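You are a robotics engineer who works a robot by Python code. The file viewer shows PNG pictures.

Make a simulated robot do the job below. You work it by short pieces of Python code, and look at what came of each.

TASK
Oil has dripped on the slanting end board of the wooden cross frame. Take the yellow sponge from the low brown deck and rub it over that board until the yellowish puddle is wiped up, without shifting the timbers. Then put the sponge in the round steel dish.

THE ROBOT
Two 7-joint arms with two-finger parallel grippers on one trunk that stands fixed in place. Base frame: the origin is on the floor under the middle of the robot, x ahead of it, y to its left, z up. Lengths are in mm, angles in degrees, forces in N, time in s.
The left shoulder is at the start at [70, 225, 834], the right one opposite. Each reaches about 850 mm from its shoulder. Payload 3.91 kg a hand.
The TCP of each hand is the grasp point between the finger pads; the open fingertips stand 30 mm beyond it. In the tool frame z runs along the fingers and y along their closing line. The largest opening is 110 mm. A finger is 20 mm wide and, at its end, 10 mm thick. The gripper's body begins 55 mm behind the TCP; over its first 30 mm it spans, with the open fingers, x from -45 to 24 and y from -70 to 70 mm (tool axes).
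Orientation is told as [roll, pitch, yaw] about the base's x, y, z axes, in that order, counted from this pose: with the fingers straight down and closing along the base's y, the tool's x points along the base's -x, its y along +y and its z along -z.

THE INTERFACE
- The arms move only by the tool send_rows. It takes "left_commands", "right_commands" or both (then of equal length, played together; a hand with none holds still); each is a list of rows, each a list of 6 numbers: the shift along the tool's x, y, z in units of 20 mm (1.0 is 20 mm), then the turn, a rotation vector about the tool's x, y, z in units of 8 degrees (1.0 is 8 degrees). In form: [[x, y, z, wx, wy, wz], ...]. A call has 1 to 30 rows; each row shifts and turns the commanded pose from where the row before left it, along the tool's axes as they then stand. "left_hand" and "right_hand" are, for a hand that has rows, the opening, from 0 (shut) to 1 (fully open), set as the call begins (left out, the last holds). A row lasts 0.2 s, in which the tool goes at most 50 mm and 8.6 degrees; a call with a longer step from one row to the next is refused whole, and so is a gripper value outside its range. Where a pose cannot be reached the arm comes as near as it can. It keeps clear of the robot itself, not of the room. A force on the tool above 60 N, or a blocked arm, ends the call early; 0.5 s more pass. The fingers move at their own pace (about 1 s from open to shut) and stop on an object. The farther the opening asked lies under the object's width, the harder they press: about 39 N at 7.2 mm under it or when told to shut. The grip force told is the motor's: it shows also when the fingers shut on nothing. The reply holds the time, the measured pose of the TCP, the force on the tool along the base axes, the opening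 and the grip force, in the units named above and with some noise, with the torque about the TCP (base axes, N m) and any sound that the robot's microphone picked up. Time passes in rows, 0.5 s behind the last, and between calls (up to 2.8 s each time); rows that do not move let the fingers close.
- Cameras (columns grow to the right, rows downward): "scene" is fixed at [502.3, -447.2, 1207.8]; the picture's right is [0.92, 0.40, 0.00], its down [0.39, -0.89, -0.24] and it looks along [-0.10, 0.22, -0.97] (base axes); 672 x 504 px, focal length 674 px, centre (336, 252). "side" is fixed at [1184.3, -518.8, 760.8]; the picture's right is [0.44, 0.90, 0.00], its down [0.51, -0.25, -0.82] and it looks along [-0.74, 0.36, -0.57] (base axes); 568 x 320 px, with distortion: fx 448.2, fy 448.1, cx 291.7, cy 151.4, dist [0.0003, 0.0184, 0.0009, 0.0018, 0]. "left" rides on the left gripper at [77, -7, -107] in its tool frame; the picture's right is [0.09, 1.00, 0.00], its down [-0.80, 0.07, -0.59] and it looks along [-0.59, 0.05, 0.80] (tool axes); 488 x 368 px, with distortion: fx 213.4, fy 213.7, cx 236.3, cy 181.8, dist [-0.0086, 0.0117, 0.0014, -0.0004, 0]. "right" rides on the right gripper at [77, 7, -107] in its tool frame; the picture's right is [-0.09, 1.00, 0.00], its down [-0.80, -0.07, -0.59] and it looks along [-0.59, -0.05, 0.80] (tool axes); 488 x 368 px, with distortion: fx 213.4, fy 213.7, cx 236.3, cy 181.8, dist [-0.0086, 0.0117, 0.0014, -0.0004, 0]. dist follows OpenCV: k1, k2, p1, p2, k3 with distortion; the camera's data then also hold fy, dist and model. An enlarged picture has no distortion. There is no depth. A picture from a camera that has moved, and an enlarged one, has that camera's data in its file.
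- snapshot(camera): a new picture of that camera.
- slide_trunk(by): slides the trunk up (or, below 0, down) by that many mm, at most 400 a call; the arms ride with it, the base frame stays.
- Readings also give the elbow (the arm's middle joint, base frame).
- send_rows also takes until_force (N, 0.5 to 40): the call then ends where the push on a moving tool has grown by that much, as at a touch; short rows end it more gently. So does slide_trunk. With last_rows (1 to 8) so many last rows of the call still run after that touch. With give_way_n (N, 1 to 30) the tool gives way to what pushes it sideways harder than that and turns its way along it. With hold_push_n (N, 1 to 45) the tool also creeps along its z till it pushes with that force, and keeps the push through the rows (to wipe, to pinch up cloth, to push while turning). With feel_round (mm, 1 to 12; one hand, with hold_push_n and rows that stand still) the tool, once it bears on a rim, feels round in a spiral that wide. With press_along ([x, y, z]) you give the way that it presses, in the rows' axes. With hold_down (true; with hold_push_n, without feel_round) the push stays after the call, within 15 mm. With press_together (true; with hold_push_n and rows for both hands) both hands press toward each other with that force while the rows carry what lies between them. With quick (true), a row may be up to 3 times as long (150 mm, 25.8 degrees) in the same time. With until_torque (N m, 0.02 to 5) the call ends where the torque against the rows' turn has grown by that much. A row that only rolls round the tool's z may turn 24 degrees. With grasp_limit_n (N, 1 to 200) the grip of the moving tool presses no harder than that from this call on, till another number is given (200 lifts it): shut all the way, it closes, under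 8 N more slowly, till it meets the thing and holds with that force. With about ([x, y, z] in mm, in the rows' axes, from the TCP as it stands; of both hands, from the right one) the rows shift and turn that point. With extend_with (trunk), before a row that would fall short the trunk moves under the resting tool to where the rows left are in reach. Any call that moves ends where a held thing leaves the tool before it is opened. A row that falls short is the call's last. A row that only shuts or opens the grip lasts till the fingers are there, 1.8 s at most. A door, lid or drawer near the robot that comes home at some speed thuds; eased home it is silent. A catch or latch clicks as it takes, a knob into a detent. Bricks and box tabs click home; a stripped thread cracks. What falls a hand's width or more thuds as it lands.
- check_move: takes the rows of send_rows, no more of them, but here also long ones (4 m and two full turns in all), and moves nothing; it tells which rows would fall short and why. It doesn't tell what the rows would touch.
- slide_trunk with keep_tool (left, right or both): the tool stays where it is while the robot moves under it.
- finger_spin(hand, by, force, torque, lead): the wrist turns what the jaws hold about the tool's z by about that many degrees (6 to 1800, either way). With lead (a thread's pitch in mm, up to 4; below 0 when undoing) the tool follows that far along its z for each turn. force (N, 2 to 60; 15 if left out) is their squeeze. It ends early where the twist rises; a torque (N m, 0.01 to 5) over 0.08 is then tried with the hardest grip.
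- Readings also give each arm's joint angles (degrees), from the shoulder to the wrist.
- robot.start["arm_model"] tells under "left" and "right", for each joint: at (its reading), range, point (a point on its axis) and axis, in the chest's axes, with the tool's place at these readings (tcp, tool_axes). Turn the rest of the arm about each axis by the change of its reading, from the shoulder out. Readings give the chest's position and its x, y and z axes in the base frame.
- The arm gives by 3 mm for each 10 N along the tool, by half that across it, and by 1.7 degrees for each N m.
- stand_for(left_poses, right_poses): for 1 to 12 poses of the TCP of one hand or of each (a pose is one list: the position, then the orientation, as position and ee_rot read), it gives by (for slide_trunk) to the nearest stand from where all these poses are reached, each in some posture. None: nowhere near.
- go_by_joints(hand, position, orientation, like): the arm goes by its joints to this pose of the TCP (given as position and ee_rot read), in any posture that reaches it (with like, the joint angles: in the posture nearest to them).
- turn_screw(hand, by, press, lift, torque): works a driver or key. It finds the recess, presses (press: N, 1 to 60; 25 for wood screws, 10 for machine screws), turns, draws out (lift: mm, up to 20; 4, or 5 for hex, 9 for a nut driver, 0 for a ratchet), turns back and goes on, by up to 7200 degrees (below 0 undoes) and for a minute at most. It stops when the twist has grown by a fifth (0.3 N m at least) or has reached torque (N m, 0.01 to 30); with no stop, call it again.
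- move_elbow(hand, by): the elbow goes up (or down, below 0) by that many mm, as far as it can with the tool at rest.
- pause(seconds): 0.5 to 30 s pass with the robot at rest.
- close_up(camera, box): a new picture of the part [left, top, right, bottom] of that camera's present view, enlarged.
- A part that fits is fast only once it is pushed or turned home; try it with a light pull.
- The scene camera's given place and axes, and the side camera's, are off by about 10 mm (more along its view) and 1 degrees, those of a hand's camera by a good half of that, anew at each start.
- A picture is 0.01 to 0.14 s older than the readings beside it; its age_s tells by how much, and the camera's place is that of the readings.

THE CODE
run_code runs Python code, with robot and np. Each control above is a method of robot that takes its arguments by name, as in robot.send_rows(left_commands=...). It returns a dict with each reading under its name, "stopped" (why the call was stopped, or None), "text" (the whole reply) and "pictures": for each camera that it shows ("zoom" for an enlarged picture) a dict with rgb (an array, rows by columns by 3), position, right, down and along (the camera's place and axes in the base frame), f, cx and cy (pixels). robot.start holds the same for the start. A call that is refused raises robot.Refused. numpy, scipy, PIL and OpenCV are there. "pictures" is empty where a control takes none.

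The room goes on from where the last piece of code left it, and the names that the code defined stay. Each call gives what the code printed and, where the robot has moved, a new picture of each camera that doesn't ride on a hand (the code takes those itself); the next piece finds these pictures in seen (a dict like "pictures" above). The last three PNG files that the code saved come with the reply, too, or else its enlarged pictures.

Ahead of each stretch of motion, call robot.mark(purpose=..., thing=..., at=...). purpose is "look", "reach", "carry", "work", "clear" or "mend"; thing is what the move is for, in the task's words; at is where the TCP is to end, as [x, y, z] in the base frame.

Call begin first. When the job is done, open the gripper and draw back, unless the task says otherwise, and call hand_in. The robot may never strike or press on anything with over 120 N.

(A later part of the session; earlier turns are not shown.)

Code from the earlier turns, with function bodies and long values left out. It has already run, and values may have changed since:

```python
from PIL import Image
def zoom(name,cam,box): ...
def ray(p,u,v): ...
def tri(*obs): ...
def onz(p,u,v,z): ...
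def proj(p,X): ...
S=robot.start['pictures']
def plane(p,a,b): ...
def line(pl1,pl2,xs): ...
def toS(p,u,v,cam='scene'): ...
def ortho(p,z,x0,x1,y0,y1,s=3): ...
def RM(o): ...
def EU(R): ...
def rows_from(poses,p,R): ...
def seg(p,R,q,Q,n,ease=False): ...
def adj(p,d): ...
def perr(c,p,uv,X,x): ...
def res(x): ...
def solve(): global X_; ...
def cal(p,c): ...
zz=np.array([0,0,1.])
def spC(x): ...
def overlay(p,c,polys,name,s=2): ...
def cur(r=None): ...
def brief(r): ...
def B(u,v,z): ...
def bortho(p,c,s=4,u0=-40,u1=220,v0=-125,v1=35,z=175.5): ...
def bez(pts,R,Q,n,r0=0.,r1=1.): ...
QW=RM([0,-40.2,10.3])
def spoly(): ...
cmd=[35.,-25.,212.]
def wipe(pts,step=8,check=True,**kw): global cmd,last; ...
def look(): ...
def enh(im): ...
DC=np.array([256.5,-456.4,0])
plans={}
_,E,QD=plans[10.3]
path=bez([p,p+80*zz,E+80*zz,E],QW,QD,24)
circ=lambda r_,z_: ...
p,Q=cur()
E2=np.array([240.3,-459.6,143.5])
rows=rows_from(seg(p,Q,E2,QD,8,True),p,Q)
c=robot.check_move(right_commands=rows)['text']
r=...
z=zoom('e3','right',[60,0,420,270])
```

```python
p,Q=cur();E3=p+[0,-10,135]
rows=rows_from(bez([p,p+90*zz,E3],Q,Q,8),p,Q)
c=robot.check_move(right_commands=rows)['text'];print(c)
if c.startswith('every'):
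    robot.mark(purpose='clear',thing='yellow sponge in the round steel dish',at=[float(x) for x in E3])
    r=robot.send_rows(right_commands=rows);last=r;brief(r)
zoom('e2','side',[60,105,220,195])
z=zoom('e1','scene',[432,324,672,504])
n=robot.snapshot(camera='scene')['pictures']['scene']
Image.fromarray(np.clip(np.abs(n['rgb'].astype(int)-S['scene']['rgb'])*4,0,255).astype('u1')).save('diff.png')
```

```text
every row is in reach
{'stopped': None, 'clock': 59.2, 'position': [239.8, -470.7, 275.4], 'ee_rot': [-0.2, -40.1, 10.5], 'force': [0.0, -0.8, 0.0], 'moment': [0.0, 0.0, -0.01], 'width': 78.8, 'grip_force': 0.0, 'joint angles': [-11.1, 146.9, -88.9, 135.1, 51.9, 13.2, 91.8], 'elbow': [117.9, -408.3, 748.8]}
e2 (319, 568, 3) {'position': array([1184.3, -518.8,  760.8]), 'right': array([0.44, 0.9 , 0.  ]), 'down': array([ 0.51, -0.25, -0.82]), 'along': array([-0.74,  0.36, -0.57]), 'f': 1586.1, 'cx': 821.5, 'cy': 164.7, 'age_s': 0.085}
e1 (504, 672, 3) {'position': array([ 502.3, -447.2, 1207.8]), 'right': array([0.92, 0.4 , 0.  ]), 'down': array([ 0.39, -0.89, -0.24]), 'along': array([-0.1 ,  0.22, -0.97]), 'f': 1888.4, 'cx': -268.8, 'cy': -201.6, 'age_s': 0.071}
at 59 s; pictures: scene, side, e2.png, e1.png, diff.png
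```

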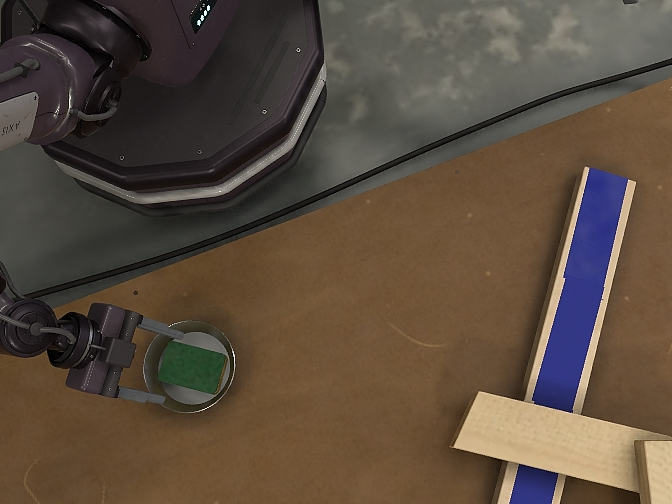

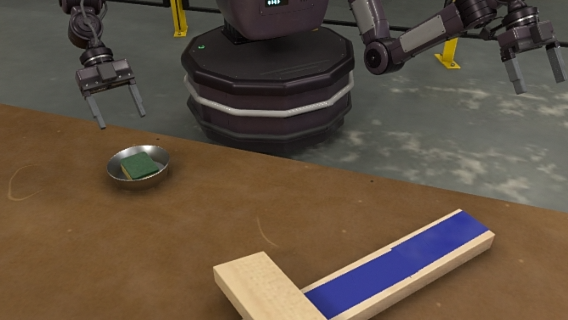

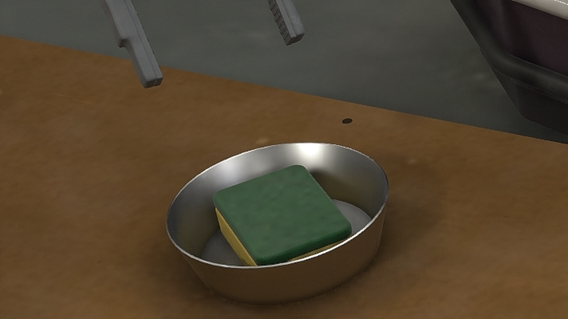

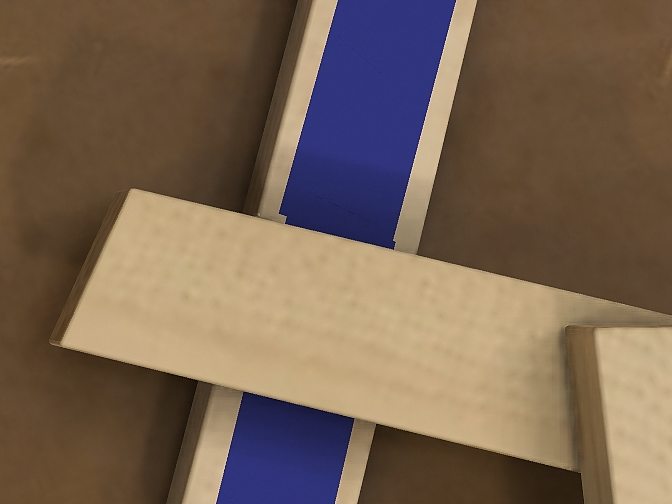

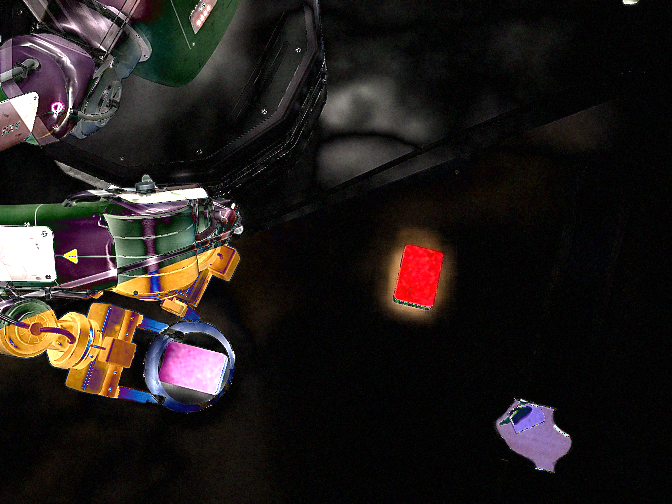

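Request:
hand_in()

```text
Handed in.
```

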